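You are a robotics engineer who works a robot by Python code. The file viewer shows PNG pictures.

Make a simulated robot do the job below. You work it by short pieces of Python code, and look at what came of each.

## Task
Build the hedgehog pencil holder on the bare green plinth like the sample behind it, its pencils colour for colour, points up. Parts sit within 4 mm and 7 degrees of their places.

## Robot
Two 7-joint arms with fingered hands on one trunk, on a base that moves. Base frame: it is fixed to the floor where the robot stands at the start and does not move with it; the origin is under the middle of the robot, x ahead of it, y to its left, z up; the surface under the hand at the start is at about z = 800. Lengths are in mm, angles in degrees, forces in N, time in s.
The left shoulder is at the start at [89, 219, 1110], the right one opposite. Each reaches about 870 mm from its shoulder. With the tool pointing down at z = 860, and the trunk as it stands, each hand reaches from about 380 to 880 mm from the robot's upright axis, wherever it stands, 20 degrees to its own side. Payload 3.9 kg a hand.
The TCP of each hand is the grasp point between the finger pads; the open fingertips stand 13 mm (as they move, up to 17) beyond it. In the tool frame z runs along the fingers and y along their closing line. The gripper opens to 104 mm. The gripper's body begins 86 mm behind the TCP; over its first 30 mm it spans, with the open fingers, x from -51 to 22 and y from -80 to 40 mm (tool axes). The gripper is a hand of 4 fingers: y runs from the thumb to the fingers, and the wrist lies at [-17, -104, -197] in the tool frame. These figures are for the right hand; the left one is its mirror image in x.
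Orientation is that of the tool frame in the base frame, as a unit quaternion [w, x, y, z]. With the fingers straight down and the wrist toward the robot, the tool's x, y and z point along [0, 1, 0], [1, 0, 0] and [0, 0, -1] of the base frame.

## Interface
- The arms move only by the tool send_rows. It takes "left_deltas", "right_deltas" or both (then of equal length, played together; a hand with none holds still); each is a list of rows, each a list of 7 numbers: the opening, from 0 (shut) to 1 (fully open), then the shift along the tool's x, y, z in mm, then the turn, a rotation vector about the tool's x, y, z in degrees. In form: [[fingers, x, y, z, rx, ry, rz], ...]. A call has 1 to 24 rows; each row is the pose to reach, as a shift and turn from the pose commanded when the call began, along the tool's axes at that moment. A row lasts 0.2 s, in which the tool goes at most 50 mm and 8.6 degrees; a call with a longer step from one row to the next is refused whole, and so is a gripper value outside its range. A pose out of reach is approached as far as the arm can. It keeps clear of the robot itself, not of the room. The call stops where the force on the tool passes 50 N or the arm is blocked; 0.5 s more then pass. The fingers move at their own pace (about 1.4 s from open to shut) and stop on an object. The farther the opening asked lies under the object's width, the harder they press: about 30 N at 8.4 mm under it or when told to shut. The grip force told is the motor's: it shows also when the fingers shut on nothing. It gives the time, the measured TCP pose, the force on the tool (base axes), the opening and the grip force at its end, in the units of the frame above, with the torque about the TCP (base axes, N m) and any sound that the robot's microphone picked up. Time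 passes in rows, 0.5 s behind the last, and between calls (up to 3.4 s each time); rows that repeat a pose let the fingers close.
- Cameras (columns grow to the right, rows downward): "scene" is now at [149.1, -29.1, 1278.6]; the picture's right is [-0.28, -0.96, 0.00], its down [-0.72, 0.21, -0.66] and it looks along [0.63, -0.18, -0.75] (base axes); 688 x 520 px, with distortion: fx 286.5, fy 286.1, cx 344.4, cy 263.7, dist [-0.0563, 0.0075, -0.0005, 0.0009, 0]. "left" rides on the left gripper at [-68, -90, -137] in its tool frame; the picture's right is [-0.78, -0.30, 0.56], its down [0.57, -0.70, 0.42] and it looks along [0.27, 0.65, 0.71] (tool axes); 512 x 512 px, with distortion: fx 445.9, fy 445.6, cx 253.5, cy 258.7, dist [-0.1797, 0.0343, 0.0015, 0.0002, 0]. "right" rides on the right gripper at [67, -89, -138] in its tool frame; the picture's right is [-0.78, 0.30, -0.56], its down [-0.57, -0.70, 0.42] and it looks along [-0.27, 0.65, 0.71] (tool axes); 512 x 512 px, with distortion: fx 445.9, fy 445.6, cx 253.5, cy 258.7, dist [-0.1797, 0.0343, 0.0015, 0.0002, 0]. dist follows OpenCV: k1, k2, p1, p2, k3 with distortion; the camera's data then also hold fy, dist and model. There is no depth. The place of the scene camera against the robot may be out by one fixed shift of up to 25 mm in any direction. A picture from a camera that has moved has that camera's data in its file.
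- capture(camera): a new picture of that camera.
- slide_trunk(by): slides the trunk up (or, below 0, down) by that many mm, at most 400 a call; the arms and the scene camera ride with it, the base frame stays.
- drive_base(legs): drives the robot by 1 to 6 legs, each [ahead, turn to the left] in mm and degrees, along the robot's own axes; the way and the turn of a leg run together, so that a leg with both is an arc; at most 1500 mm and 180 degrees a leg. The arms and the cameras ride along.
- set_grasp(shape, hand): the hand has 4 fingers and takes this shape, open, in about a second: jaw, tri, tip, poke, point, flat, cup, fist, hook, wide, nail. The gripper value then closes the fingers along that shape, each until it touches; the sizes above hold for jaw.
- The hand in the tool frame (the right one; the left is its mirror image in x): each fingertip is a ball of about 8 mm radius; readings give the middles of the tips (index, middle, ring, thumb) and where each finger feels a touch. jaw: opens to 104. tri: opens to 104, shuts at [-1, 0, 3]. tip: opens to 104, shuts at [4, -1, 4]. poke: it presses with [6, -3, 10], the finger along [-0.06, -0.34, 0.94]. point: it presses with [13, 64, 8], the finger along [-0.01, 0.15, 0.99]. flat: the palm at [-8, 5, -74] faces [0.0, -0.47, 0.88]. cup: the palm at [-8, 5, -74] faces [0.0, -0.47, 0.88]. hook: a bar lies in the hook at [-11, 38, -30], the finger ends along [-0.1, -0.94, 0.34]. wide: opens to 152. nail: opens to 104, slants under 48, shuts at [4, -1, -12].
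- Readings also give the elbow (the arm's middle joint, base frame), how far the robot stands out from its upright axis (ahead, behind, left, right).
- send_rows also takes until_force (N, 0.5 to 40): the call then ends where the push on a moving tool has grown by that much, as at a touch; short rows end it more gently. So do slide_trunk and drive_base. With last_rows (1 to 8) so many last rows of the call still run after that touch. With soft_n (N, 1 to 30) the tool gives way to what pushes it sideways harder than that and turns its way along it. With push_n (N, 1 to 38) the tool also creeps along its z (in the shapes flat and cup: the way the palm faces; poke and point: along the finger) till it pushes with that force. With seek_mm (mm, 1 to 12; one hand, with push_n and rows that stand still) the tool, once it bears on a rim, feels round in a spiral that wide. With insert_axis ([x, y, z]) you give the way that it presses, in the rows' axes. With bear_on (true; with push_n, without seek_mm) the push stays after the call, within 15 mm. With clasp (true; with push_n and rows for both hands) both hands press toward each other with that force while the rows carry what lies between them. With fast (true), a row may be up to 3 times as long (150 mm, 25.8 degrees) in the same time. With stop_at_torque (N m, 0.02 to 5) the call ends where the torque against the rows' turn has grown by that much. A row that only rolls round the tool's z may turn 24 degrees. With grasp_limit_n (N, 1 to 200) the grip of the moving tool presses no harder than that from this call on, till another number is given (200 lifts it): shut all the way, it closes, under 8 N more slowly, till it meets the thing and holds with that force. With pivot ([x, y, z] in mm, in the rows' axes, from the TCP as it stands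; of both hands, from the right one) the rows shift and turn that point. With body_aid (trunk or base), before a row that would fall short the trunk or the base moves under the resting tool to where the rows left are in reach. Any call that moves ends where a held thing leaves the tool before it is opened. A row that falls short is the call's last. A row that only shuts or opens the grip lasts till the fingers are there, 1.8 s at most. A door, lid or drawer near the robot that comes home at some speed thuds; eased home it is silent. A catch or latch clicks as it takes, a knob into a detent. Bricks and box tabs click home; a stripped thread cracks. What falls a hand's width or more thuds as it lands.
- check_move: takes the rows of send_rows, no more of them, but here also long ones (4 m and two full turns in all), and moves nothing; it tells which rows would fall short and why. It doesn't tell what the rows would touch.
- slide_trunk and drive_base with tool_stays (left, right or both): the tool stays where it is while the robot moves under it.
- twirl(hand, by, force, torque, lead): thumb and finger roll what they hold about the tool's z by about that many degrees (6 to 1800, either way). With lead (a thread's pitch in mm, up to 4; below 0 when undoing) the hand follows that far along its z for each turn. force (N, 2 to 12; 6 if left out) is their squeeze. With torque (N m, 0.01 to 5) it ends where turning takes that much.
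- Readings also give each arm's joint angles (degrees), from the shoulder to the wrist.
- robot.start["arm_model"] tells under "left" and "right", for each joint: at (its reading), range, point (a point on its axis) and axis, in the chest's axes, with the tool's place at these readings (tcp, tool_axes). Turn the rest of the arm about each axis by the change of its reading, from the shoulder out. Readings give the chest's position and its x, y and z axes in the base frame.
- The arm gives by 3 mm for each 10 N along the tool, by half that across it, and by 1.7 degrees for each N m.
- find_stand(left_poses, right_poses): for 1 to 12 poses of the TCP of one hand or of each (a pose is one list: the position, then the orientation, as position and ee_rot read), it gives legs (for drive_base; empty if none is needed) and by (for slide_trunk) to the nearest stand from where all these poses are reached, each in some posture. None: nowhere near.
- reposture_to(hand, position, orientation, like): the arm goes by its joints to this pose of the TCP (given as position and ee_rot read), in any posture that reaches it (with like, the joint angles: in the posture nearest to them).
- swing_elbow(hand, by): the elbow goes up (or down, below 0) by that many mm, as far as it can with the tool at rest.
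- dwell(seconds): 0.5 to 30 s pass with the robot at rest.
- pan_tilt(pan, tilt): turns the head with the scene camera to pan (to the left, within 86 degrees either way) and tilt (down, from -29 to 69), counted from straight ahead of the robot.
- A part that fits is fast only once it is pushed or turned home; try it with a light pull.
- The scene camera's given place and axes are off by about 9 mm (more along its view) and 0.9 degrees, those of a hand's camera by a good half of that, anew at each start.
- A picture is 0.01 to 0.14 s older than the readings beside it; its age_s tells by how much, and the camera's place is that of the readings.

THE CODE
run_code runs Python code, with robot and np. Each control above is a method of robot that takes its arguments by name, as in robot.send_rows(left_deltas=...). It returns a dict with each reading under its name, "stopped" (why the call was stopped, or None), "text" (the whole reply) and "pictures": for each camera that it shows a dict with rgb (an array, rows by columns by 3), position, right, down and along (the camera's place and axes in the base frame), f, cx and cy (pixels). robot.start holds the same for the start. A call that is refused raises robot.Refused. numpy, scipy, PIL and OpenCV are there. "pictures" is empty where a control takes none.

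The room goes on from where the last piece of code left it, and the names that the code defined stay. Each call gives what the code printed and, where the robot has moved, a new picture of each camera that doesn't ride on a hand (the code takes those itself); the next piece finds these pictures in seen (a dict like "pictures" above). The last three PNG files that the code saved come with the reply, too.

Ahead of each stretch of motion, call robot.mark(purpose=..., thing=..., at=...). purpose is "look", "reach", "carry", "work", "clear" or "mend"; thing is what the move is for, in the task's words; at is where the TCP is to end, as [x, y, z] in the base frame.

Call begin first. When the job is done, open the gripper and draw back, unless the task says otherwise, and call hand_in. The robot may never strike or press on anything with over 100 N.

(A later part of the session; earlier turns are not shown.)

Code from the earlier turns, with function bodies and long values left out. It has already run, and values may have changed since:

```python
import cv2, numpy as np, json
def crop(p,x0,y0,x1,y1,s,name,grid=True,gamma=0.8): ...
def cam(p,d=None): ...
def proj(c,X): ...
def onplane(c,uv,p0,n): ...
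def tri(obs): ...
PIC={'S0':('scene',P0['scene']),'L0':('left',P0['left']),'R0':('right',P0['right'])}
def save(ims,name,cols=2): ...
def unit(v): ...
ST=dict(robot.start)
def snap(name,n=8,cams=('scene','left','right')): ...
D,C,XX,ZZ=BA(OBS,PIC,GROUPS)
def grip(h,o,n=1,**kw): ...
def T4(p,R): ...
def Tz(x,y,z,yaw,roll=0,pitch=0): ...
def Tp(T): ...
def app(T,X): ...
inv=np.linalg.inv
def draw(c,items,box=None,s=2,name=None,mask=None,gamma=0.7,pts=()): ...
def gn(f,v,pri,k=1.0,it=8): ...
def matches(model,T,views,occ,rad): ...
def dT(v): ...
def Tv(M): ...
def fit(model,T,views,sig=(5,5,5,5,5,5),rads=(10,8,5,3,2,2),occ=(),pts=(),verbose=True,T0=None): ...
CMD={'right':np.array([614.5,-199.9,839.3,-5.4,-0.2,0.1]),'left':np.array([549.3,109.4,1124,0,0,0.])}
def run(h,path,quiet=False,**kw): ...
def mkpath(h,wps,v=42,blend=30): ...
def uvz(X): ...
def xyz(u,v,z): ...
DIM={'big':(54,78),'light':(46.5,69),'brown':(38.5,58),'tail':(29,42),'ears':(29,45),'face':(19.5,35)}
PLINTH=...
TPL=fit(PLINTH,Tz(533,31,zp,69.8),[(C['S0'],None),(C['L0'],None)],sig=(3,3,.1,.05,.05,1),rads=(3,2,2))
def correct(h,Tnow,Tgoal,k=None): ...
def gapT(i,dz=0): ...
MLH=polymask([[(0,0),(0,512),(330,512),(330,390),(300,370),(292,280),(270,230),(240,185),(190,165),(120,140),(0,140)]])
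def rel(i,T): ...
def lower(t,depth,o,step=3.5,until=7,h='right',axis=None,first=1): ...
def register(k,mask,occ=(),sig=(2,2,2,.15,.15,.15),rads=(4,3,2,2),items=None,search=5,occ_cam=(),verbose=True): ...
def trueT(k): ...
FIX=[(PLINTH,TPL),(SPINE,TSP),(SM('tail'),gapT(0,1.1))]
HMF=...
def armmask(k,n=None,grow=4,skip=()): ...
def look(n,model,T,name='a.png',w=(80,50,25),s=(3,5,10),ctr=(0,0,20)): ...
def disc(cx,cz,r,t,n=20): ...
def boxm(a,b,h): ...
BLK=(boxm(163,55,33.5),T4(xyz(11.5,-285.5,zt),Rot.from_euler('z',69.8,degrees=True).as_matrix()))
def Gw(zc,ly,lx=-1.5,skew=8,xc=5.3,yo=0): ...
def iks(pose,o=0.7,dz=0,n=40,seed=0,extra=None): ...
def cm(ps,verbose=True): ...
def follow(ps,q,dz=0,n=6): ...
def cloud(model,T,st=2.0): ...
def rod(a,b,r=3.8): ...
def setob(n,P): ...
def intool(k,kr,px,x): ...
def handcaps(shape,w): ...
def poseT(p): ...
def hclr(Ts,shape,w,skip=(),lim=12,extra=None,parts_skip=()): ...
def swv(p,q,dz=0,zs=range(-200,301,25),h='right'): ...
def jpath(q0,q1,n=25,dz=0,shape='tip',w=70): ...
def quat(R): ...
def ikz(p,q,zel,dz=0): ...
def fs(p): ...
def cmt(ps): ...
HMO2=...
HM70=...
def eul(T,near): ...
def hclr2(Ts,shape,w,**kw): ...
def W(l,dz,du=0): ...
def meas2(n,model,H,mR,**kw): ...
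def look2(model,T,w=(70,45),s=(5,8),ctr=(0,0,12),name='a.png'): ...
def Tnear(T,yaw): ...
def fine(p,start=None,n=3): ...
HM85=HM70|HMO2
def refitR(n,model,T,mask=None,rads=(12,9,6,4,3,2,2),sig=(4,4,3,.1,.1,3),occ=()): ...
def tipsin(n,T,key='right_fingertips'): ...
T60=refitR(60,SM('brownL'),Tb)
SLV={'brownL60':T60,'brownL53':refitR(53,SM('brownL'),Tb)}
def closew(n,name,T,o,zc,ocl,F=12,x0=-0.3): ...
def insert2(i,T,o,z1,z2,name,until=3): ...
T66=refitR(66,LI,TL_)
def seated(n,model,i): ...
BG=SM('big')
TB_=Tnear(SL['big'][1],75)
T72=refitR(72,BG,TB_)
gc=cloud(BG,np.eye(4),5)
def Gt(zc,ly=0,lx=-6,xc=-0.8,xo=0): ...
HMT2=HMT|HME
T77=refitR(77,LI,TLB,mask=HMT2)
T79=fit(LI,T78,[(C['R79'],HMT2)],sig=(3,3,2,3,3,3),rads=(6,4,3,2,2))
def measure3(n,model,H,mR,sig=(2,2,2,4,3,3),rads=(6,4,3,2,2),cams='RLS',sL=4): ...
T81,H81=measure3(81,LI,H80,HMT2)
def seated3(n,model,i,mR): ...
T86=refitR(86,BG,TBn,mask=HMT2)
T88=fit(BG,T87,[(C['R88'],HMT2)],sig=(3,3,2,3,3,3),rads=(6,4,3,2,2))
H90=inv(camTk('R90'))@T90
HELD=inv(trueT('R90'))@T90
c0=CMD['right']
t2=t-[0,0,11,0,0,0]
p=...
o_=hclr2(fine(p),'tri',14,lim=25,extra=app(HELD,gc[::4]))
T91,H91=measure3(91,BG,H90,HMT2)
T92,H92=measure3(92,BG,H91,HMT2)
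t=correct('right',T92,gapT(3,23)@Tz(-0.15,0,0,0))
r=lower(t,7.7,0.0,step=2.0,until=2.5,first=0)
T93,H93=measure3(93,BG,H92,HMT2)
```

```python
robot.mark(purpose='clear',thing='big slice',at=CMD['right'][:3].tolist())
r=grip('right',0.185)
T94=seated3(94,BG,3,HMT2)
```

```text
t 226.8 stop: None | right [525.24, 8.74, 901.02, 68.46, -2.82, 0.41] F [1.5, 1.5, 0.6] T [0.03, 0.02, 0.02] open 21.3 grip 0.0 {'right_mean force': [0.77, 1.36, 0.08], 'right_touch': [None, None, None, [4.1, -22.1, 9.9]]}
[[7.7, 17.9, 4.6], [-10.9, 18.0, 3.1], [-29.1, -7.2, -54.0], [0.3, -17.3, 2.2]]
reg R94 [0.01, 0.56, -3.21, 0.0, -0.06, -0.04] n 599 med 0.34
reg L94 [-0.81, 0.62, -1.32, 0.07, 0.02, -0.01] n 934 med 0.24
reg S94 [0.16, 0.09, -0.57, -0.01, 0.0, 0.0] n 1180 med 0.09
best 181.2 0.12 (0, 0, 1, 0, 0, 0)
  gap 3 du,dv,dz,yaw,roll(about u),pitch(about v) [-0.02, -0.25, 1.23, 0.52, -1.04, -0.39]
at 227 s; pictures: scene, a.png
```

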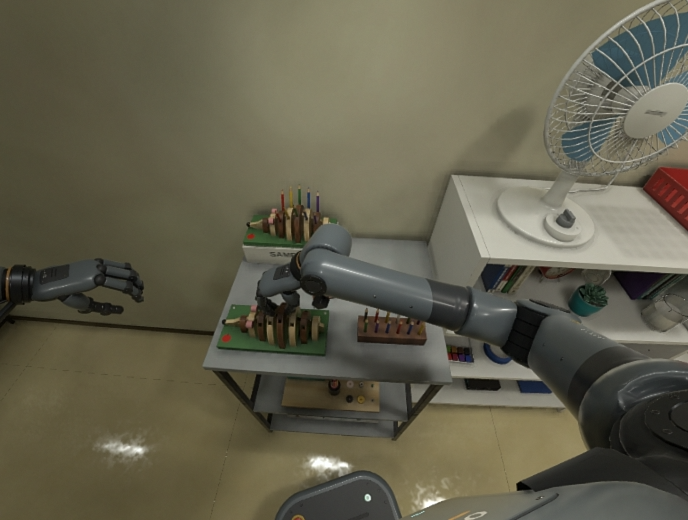

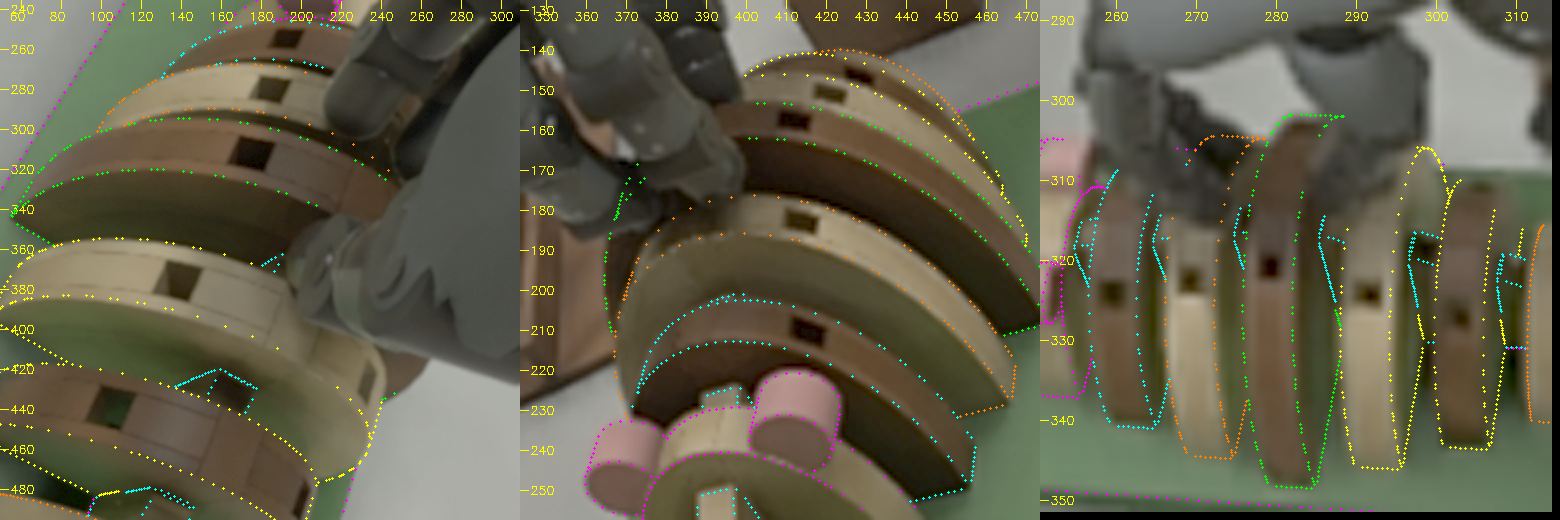

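```python
FIX.append((BG,gapT(3,1.2))); setob('big',cloud(BG,gapT(3,1.2)))
def rim(c,T,kind,sg,xr=(8,32),s=14,gamma=0.6):
    a,h=DIM[kind]; xs=np.arange(xr[0],xr[1],1/s); ys=np.arange(9,-9,-1/s); X,Y=np.meshgrid(xs,ys); G=np.stack([sg*X,Y,h*np.sqrt(1-(X/a)**2)],-1)
    uv=proj(c,app(T,G.reshape(-1,3))).reshape(len(ys),len(xs),2).astype(np.float32)
    im=cv2.remap(c['rgb'],uv[...,0],uv[...,1],cv2.INTER_CUBIC); im=(255*(im/255.)**gamma).astype(np.uint8).copy()
    for x in range(10,int(xr[1]),2):
        cv2.line(im,(int((x-xr[0])*s),0),(int((x-xr[0])*s),6),(255,255,0),1)
        if x%4==2: cv2.putText(im,str(x),(int((x-xr[0])*s)-8,18),cv2.FONT_HERSHEY_SIMPLEX,0.38,(255,255,0),1)
        for y in (-7,-4,0,4,7): cv2.circle(im,(int((x-xr[0])*s),int((9-y)*s)),1,(0,255,255),-1)
    return im
def side(c,T): return 1 if (c['t']-T[:3,3])@T[:3,0]>0 else -1
V_=[('R72',T72,'big'),('R86',T86,'big'),('R88',T88,'big'),('R91',T91,'big'),('R66',T66,'light'),('R77',T77,'light'),('R79',T79,'light'),('R81',T81,'light'),('R53',SLV['brownL53'],'brown'),('R60',T60,'brown'),('R70',gapT(5,1.2),'brown'),('R84',gapT(1,1.2),'brown')]
save([rim(C[k],T,kd,side(C[k],T)) for k,T,kd in V_],'a.png',4)
```

```text
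at 227 s; pictures: a.png
```

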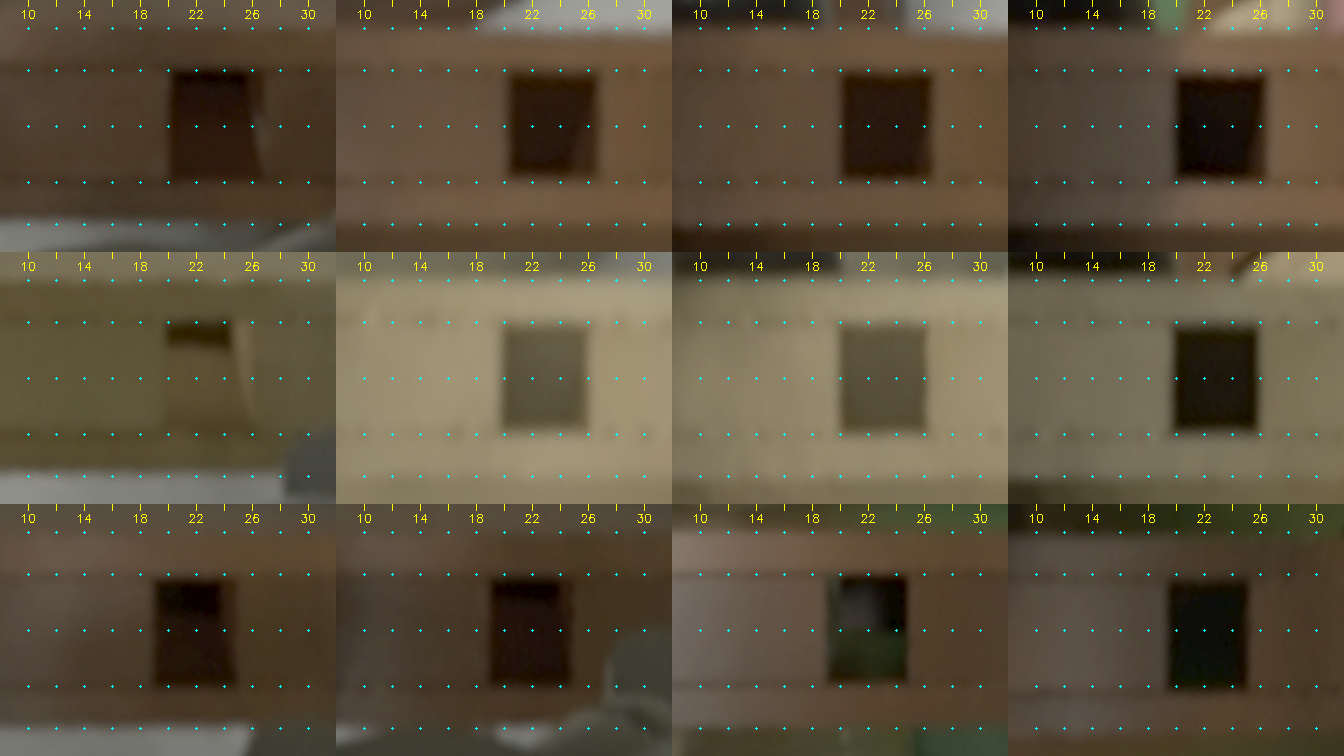

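```python
def sample_items(TS):
    M=TS@inv(TPL); return [(m,M@T) for m,T in FIX]
TS0=T4(xyz(286,2,899),TPL[:3,:3])
res=[]
for k,c_ in C.items():
    if k[0] in 'RL' and isinstance(c_,dict) and 'K' in c_:
        Y=(xyz(286,-25,990)-c_['t'])@c_['R']
        if Y[2]>0 and abs(Y[0])<0.5*Y[2] and abs(Y[1])<0.55*Y[2] and k[0]=='R': res.append((round(Y[2]),k))
print(sorted(res))
for k in ('S39','S76'):
    TSn=fit(PLINTH,TS0,[(C['S39'],armmask('S39',grow=2)),(C['S94'],armmask('S94',grow=2))],sig=(6,6,3,.3,.3,2),rads=(14,10,8,5,3,2),occ=sample_items(TS0)[1:])
print(uvz(TSn[:3,3]))
ks=[k for _,k in sorted(res)[:6]]
save([draw(C[k],sample_items(TSn),None,1,None,gamma=0.6) for k in ks],'a.png',3)
draw(C['S39'],sample_items(TSn),(215,115,345,205),10,'b.png',gamma=0.6)
```

```text
[(393, 'R32')]
fit [800.34, -72.46, 898.19, 70.39, -0.04, 0.03] n [76, 109] med px 0.11 sd [1.32, 2.81, 2.03, 0.29, 0.29, 0.81]
fit [800.34, -72.46, 898.19, 70.39, -0.04, 0.03] n [76, 109] med px 0.11 sd [1.32, 2.81, 2.03, 0.29, 0.29, 0.81]
[287.7  -5.1 898.2]
at 227 s; pictures: a.png, b.png
```

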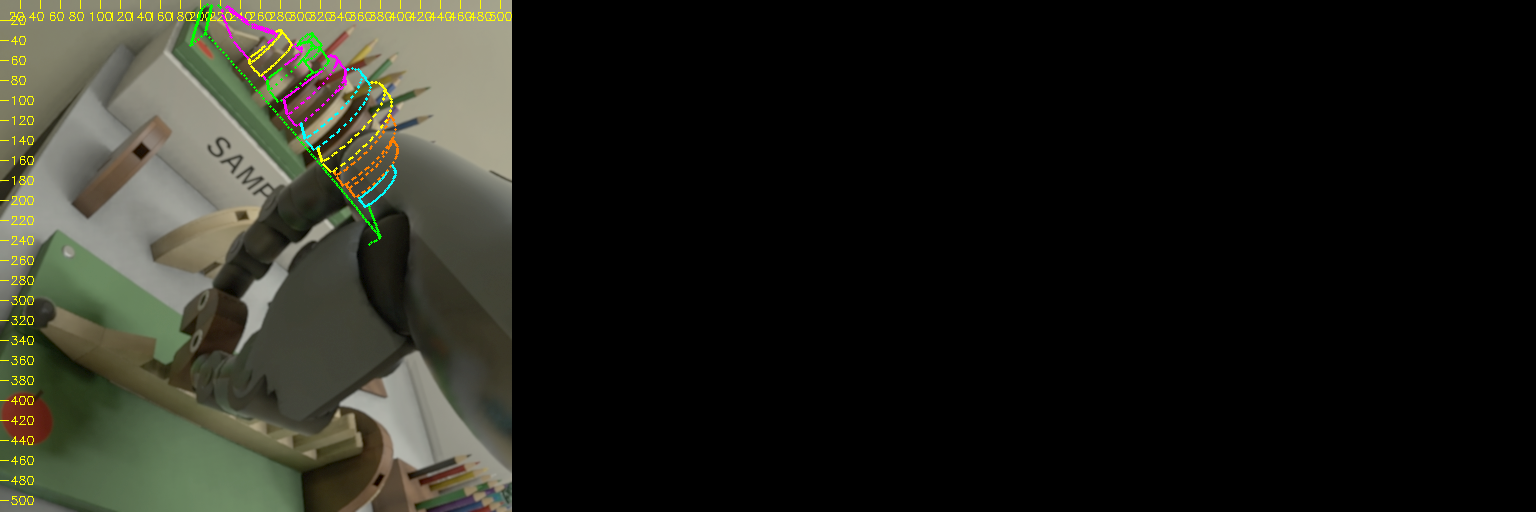

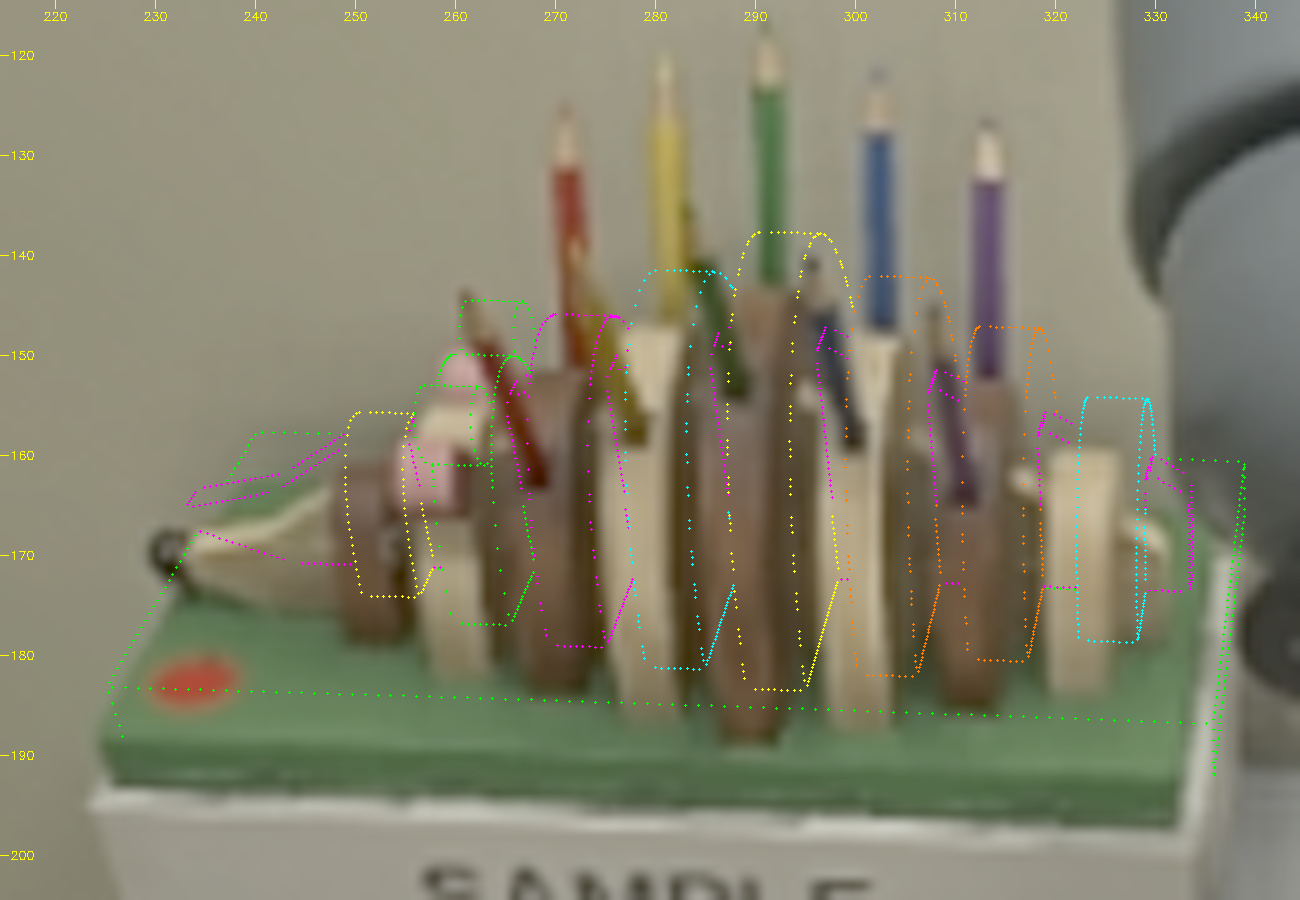

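```python
def fitasm(TS,views,rads=(8,5,3,2,2),sig=(5,5,5,.5,.5,2)):
    v=np.zeros(6); rel_=[(m,inv(TPL)@T) for m,T in FIX]; sig=np.array(sig)
    for rad in rads:
        Tc=TS@dT(v); its=[(m,Tc@M) for m,M in rel_]; Ms=[]
        for j,(m,M) in enumerate(rel_): Ms+=[(c,app(M,X),q,nr,w) for c,X,q,nr,w in matches(m,Tc@M,views,[it for i,it in enumerate(its) if i!=j],rad)]
        f=lambda v:np.concatenate([np.sum((proj(c,app(TS@dT(v),X))-q)*nr,1)*w/0.6 for c,X,q,nr,w in Ms])
        v,H=gn(f,v,lambda v:v/sig*2,max(.9,rad/2))
    print('asm',uvz((TS@dT(v))[:3,3]).round(1),Tp(TS@dT(v))[3:],'med %.2f'%(np.median(abs(f(v)))*.6)); return TS@dT(v)
TS0=T4(xyz(286,2,884.5),TPL[:3,:3])
TSM=fitasm(TS0,[(C['S39'],armmask('S39',grow=2)),(C['S94'],armmask('S94',grow=2)),(C['L39'],MLH|armmask('L39'))])
ims=[]
for k,mk_,box in (('R32',HMF,(290,10,450,170)),('R35',HMF,(330,0,512,150)),('R33',HMF,(340,0,512,160))):
    Tk=fitasm(TSM,[(C[k],mk_)],rads=(8,6,4,3,2),sig=(4,4,4,.3,.3,.5)); SLV['TS'+k]=Tk
    ims.append(draw(C[k],sample_items(Tk),box,5,None,gamma=0.55))
save(ims[:2],'a.png',2); save(ims[2:]+[draw(C['L39'],sample_items(TSM),(120,130,270,270),5,None,gamma=0.55)],'b.png',2)
```

```text
asm [286.8   1.5 883.9] [69.65, -0.2, 0.13] med 0.09
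asm [286.9   0.4 883.9] [69.95, -0.52, 0.24] med 0.20
asm [289.8   3.1 883.6] [70.03, -0.62, 0.19] med 0.19
asm [287.    1.4 883.6] [70.01, -0.46, 0.42] med 0.20
at 227 s; pictures: a.png, b.png
```

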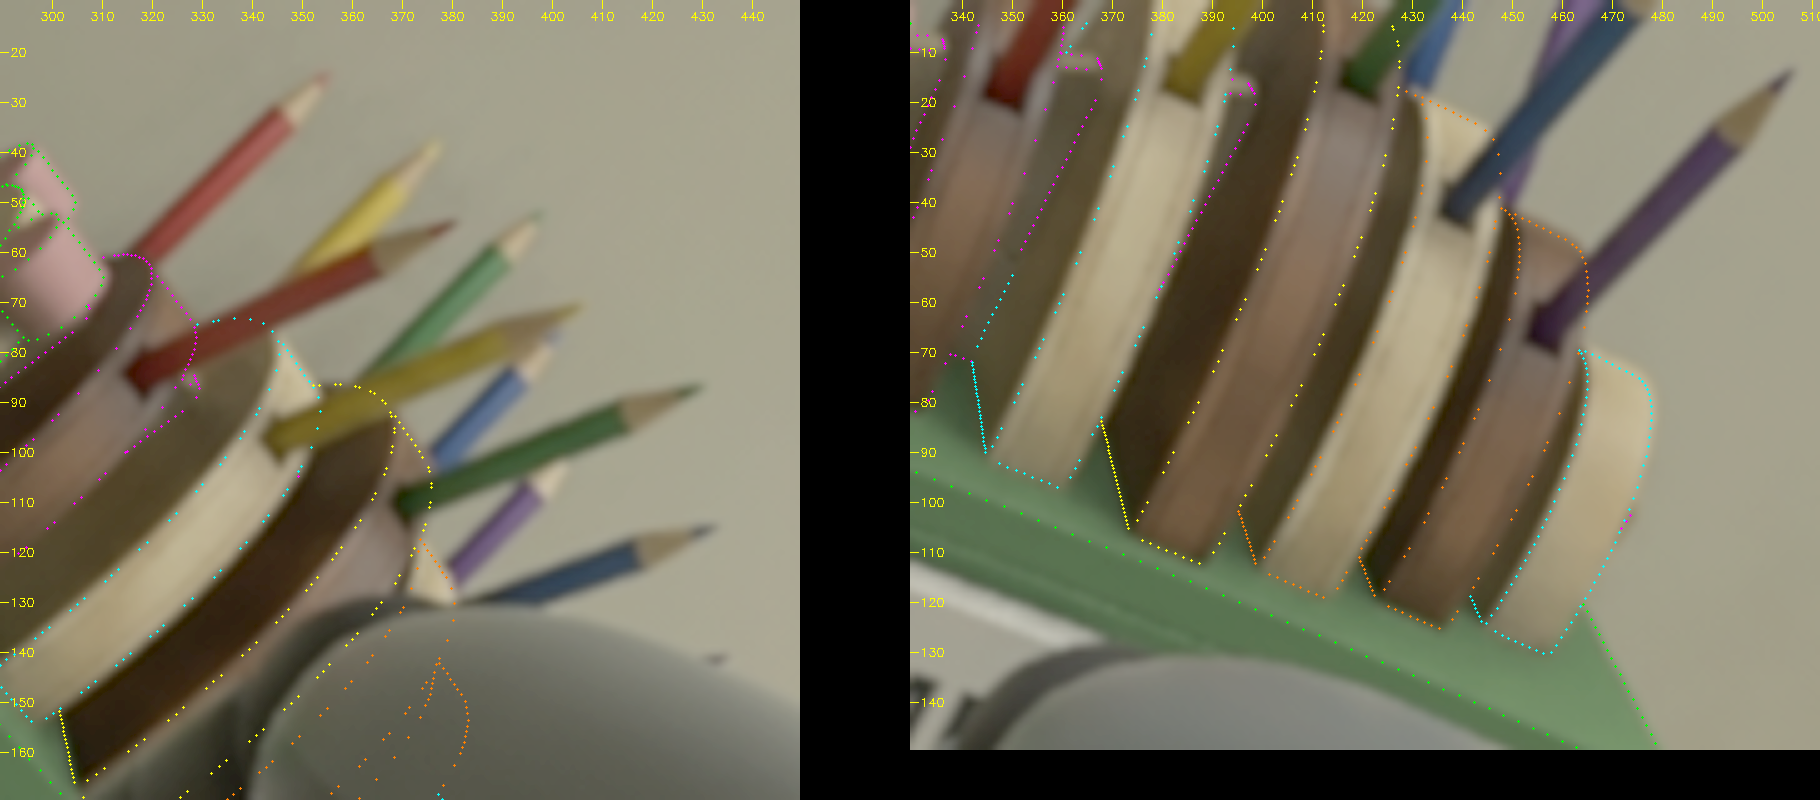

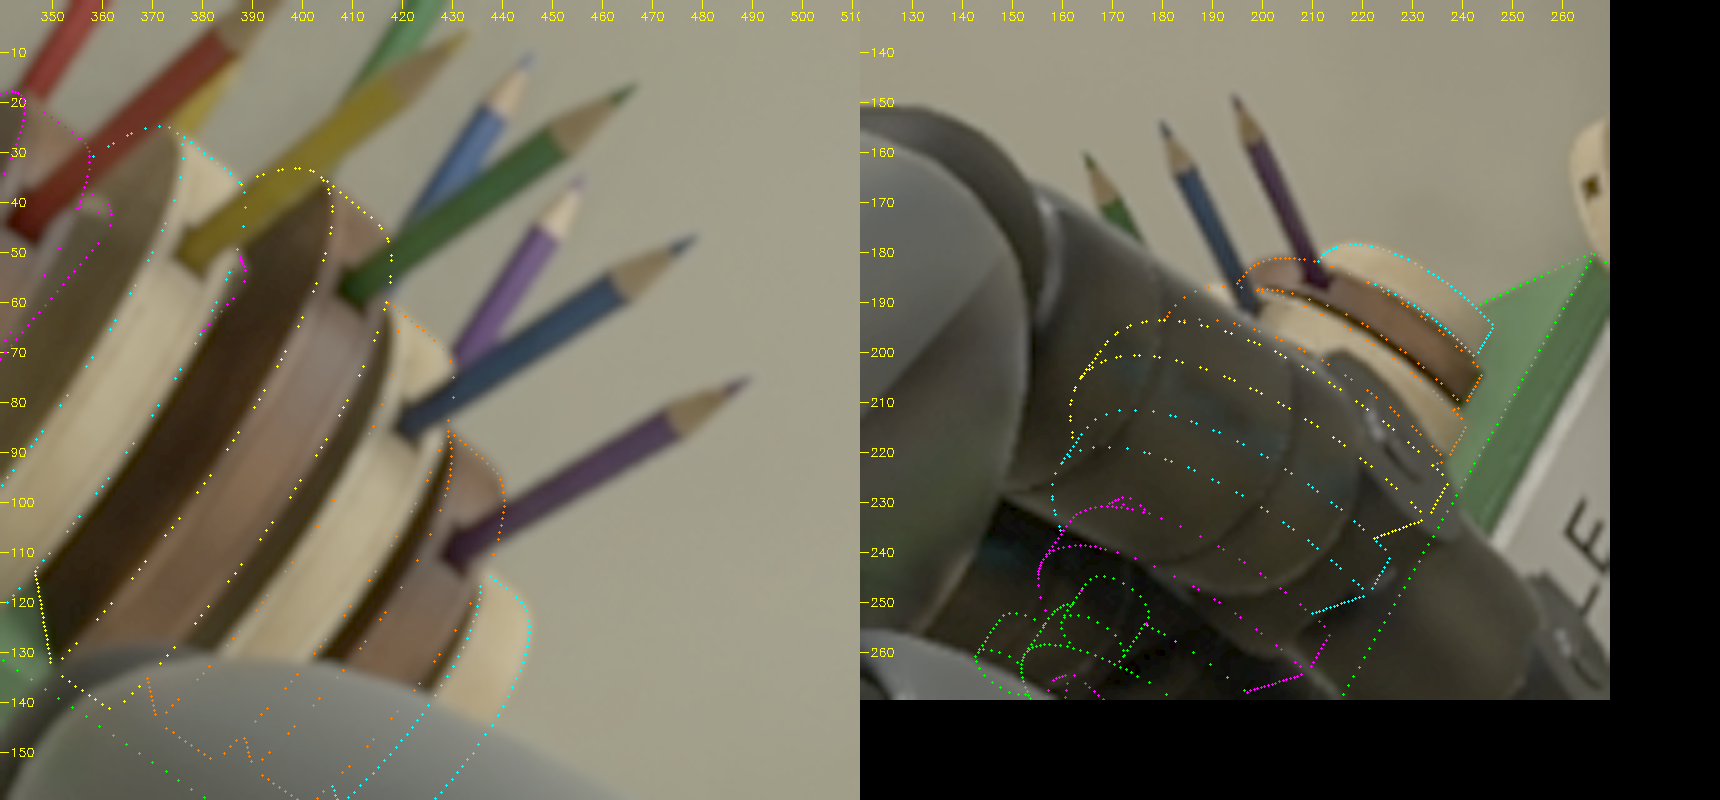

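```python
KIND={1:'brown',2:'light',3:'big',4:'light',5:'brown'}; MOUTH={'big':(23.35,72.1),'light':(22.9,61.6),'brown':(22.05,49.2)}
def insl(k,TS,i,px):
    T=TS@inv(TPL)@gapT(i,1.2); p=app(inv(T),onplane(C[k],px,T[:3,3],T[:3,1])); m=MOUTH[KIND[i]]
    print(k,'gap',i,'x,z',p[[0,2]].round(1),'tilt %.1f exposed %.1f'%(np.degrees(np.arctan2(abs(p[0])-m[0],p[2]-m[1])),np.hypot(abs(p[0])-m[0],p[2]-m[1])))
for i,px in [(5,(381.3,53.3)),(4,(406.3,70)),(3,(430.5,86.3)),(2,(433,114.3)),(5,(355.7,23.5)),(4,(377.5,37.3)),(3,(398.2,51.3))]: insl('R32',SLV['TSR32'],i,px)
for i,px in [(4,(433.3,5.3)),(3,(467,16)),(2,(479,46.3)),(1,(490,74.7)),(2,(446.3,9.7)),(1,(456.3,34.3))]: insl('R33',SLV['TSR33'],i,px)
insl('R35',SLV['TSR35'],1,(506.7,12.7))
for i,px in [(3,(164.3,159.7)),(2,(179.7,153.3)),(1,(194,148))]: insl('L39',TSM,i,px)
save([crop(C['R41']['rgb'],20,110,180,320,4,'tmp.png',gamma=0.6),crop(C['R40']['rgb'],0,280,160,430,5,'tmp.png',gamma=0.6)],'a.png',2)
crop(C['R72']['rgb'],260,395,440,512,8,'b.png',gamma=0.6)
```

```text
R32 gap 5 x,z [-45.6 107.4] tilt 22.1 exposed 62.8
R32 gap 4 x,z [-44.9 117.2] tilt 21.6 exposed 59.7
R32 gap 3 x,z [-45.3 127.3] tilt 21.7 exposed 59.4
R32 gap 2 x,z [-45.2 117.4] tilt 21.8 exposed 60.1
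R32 gap 5 x,z [ 48.9 106.5] tilt 25.1 exposed 63.3
R32 gap 4 x,z [ 49.8 116.6] tilt 26.1 exposed 61.2
R32 gap 3 x,z [ 49.6 126.4] tilt 25.8 exposed 60.3
R33 gap 4 x,z [-45.  116.6] tilt 21.9 exposed 59.2
R33 gap 3 x,z [-45.4 127.1] tilt 21.8 exposed 59.2
R33 gap 2 x,z [-45.3 117.1] tilt 22.0 exposed 59.9
R33 gap 1 x,z [-45.8 107.4] tilt 22.2 exposed 62.8
R33 gap 2 x,z [ 48.5 116.4] tilt 25.1 exposed 60.5
R33 gap 1 x,z [ 48.6 105.9] tilt 25.0 exposed 62.6
R35 gap 1 x,z [-46.3 107.8] tilt 22.5 exposed 63.4
L39 gap 3 x,z [-48.7 127.2] tilt 24.7 exposed 60.6
L39 gap 2 x,z [-48.9 117.4] tilt 24.9 exposed 61.6
L39 gap 1 x,z [-48.  107.1] tilt 24.1 exposed 63.4
at 227 s; pictures: tmp.png, a.png, b.png
```

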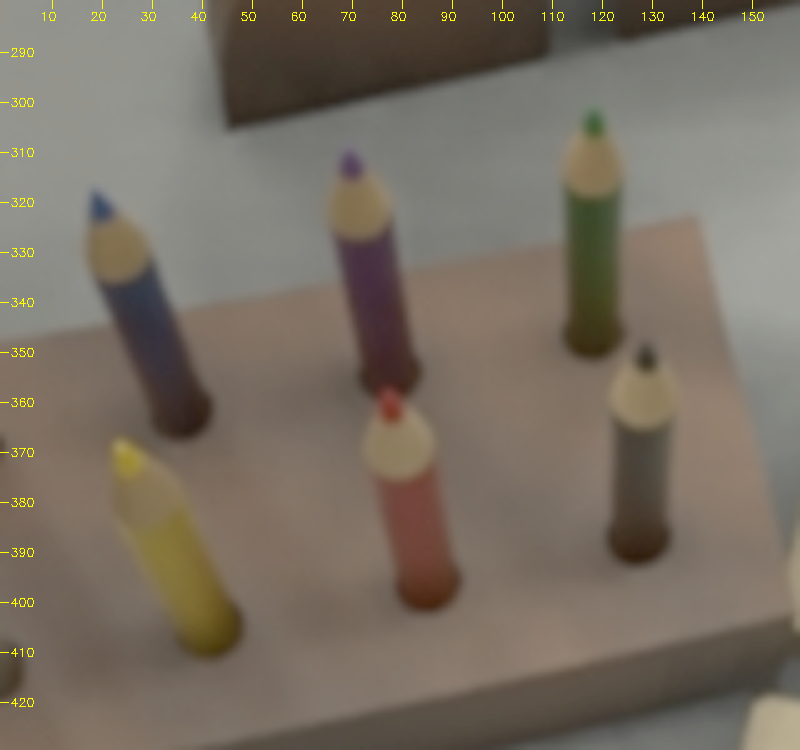

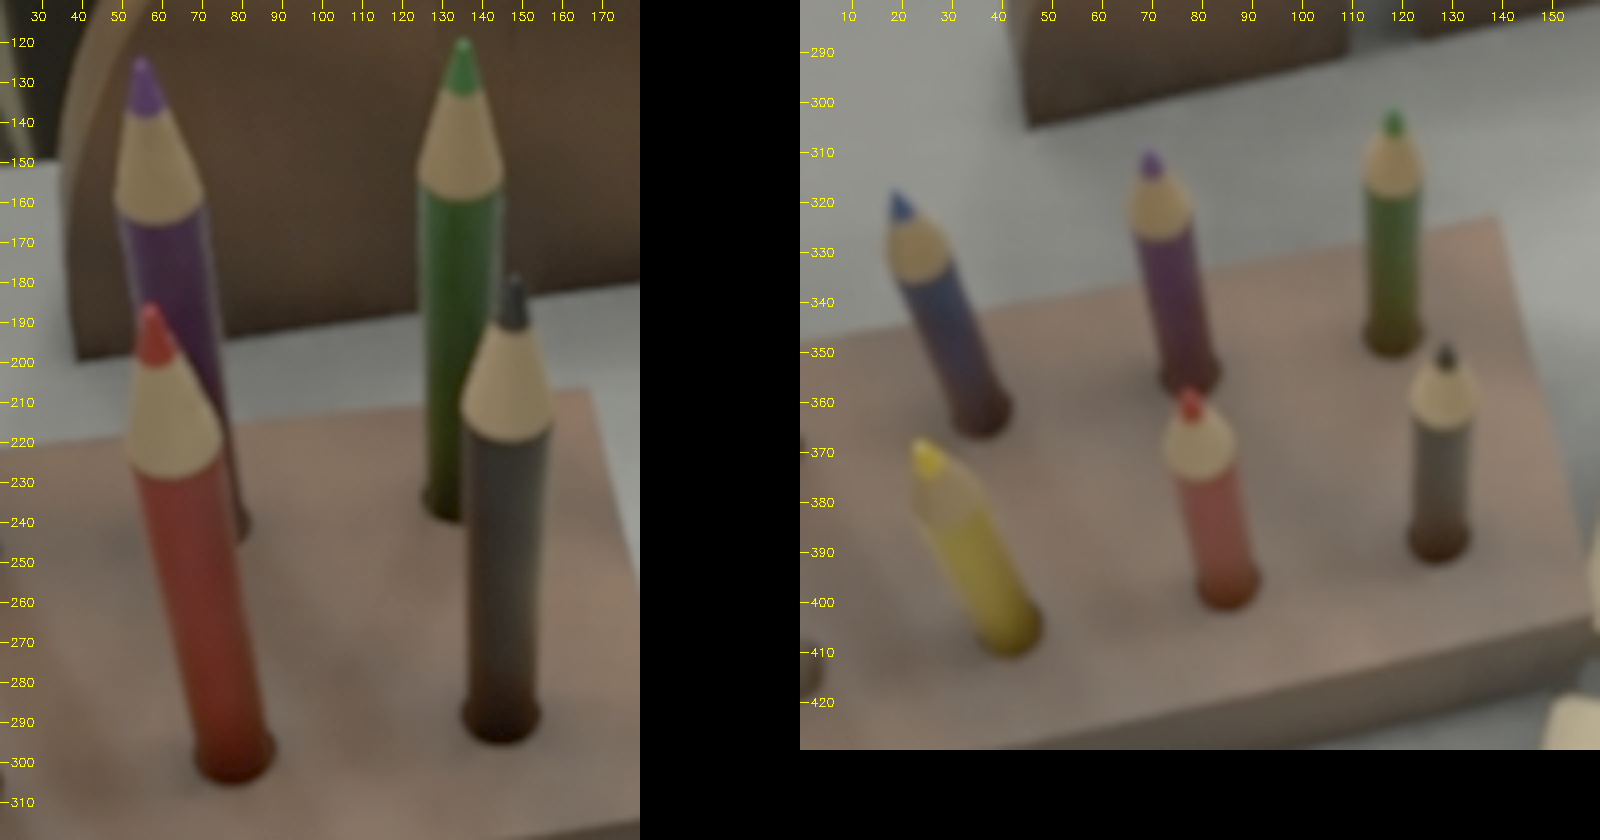

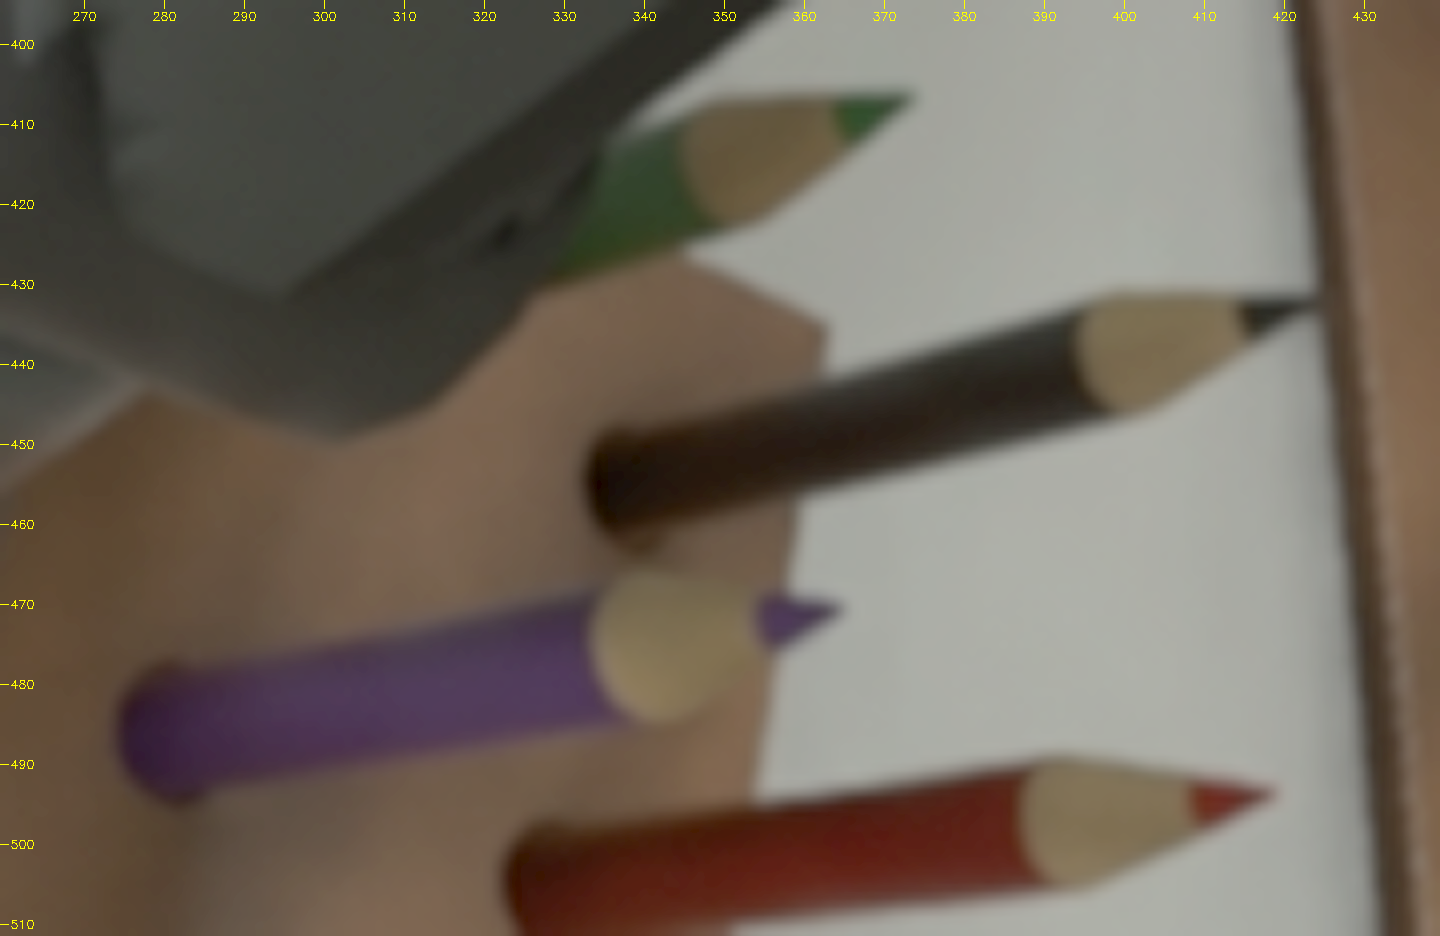

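```python
class Pen:
    "origin at the point, z up along the axis; the body runs to z=-L"
    def __init__(s,r=3.5,Lc=15,L=87,lead=4.6,end=True,zmin=None): s.r=r; s.Lc=Lc; s.L=L; s.lead=lead; s.end=end; s.zmin=-L if zmin is None else zmin
    def samples(s,eye):
        X=[];T=[]; d=np.hypot(eye[0],eye[1]); a0=np.arctan2(eye[1],eye[0]); e=lambda a:np.array([np.cos(a),np.sin(a),0.]); tg=lambda a:np.array([-np.sin(a),np.cos(a),0.])
        da=np.arccos(min(s.r/max(d,s.r),1))
        for a in (a0-da,a0+da):
            for z in np.arange(-s.Lc-1.5,s.zmin+0.8,-1.5): X.append(s.r*e(a)+[0,0,z]); T.append([0,0,1.])
        k=s.r/s.Lc; cc=-k*eye[2]/d
        if abs(cc)<1:
            for a in (a0-np.arccos(cc),a0+np.arccos(cc)):
                for z in np.arange(-2,-s.Lc+1,-1.3): X.append(-k*z*e(a)+[0,0,z]); T.append(unit(-k*e(a)+[0,0,1]))
        for a in a0+np.radians(np.linspace(-65,65,7)):
            X.append(s.r*e(a)+[0,0,-s.Lc]); T.append(tg(a))
            if s.end and s.zmin<=-s.L: X.append(s.r*e(a)+[0,0,-s.L]); T.append(tg(a))
        for a in a0+np.radians([-35,0,35]): X.append(k*s.lead*e(a)+[0,0,-s.lead]); T.append(tg(a))
        s._n=len(X); return np.array(X),np.array(T)
    def hides(s,X,eye):
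        d=eye-X; a=d[:,0]**2+d[:,1]**2; t=-(X[:,0]*d[:,0]+X[:,1]*d[:,1])/a; Pn=X+t[:,None]*d; rr=np.hypot(Pn[:,0],Pn[:,1]); lim=np.minimum(s.r,-Pn[:,2]*s.r/s.Lc)
        own=np.hypot(X[:,0],X[:,1])<s.r+0.05
        return (t>0)&(t<1)&(rr<lim+0.3)&(Pn[:,2]>-s.L)&~own
RB=TPL[:3,:3]
cs=[('S39',armmask('S39',grow=2)),('L39',MLH|armmask('L39',grow=1)),('S94',armmask('S94',grow=2))]
for k,m in (('R40',HMO2),('R41',HM70),('R72',HM85)): C[k]=cam(PIC[k][1],D['right'])
best=None
for dims in [(a,b,h) for a in (160,162,164) for b in (52,54,56) for h in (30,32,34)]:
    Tn=fit(boxm(*dims),BLK[1],[(C[k],m) for k,m in cs],sig=(3,3,.1,.1,.1,1),rads=(3,2,2),occ=FIX+[(BG,TB_)],verbose=False)
    if best is None or fit.score>best[0]: best=(fit.score,dims,Tn)
print(best[0],best[1],uvz(best[2][:3,3]),Tp(best[2])); BLK=(boxm(*best[1]),best[2]); HB=best[1][2]
for k,m in (('R40',HMO2),('R41',HM70),('R72',HM85)): register(k,m,items=[BLK,(PLINTH,TPL),(BG,TB_)],search=5)
tipsobs={'green0':[('R41',(135.3,119)),('R40',(118.5,301.3)),('R72',(374,406))],'purple0':[('R41',(54.7,123.7)),('R40',(69.7,309.3)),('R72',(365.3,470.3))],'black':[('R41',(148,177.7)),('R40',(129,348)),('R72',(424,432))],'red1':[('R41',(57,185.7)),('R40',(77.7,357)),('R72',(419.5,493.7))]}
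for n,ob in tipsobs.items(): X_,e_=tri([(C[k],px) for k,px in ob]); print(n,uvz(X_).round(1),[x.tolist() for x in e_])
```

```text
537.2316013386583 (164, 56, 34) [  11.9 -285.1  799.8] [444.76, -239.99, 799.81, 70.23, -0.01, -0.0]
reg R40 [1.45, 1.31, -0.96, -0.02, -0.08, -0.03] n 533 med 0.23
reg R41 [2.43, 0.18, -0.64, -0.04, -0.16, -0.19] n 405 med 0.49
reg R72 [0.83, 1.29, -2.42, -0.04, -0.09, -0.05] n 333 med 0.23
green0 [  -2.6 -220.8  893.4] [[-0.7, 1.1], [0.2, -0.7], [0.4, -0.2]]
purple0 [  -2.3 -246.5  893.5] [[-1.0, 1.1], [-0.3, -0.3], [0.4, -1.2]]
black [  25.2 -220.7  893.6] [[-1.2, 0.7], [0.1, -0.1], [0.2, -0.8]]
red1 [  25.3 -246.4  893.8] [[-1.6, -0.2], [-0.4, 0.7], [-0.2, -1.9]]
at 227 s; pictures: none, as the robot has not moved
```

```python
PB={}
for row,cols in ((0,['green','purple','blue','red','blue','yellow']),(1,['black','red','yellow','white','green','purple'])):
    for j,cn in enumerate(cols): PB[(row,j)]=(cn,T4(app(BLK[1],[64.4-25.76*j,14.2 if row==0 else -13.7,93.8]),np.eye(3)))
print([uvz(PB[k][1][:3,3]).round(1).tolist() for k in [(0,0),(1,0),(0,5),(1,5)]])
def others(key,r=3.5): return [([Pen(r)],T) for k,(c_,T) in PB.items() if k!=key]+[BLK]
for r_ in (3.3,3.45,3.6,3.75):
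    out=[]
    for Lc in (13,14,15,16):
        sc=0
        for key in [(1,0),(1,1),(0,1)]:
            fit([Pen(r_,Lc)],PB[key][1],[(C['R41'],HM70),(C['R72'],HM85),(C['R40'],HMO2)],sig=(1,1,1,2,2,.01),rads=(3,2,2),occ=others(key),verbose=False); sc+=fit.score
        out.append(round(sc))
    print(r_,out)
ims=[draw(C['R41'],[([Pen(3.5,15)],T) for c_,T in PB.values()]+[BLK],(20,110,180,320),4,None,gamma=0.6),draw(C['S39'],[([Pen(3.5,15)],T) for c_,T in PB.values()]+[BLK],(355,245,455,310),9,None,gamma=0.6)]
save(ims,'a.png',2)
for k in ('R25','R24','R30','R29','R27','R21'):
    u=proj(C[k],BLK[1][:3,3]+[0,0,70])[0]; print(k,u.round(), ((BLK[1][:3,3]-C[k]['t'])@C[k]['R']).round())
crop(C['L39']['rgb'],385,25,475,135,9,'b.png',gamma=0.5)
```

```text
[[-2.8, -220.8, 893.6], [25.1, -220.6, 893.6], [-1.9, -349.6, 893.6], [26.0, -349.4, 893.6]]
3.3 [426, 436, 428, 425]
3.45 [411, 420, 421, 422]
3.6 [368, 379, 382, 384]
3.75 [316, 329, 328, 313]
R25 [-8528. 27169.] [-64. 168.  83.]
R24 [ -23. 1036.] [-80. 200. 135.]
R30 [492. 543.] [ 41. 144. 185.]
R29 [379. 526.] [  3. 154. 217.]
R27 [560. 419.] [157. 133. 284.]
R21 [469. 431.] [ 92. 138. 301.]
at 227 s; pictures: a.png, b.png
```

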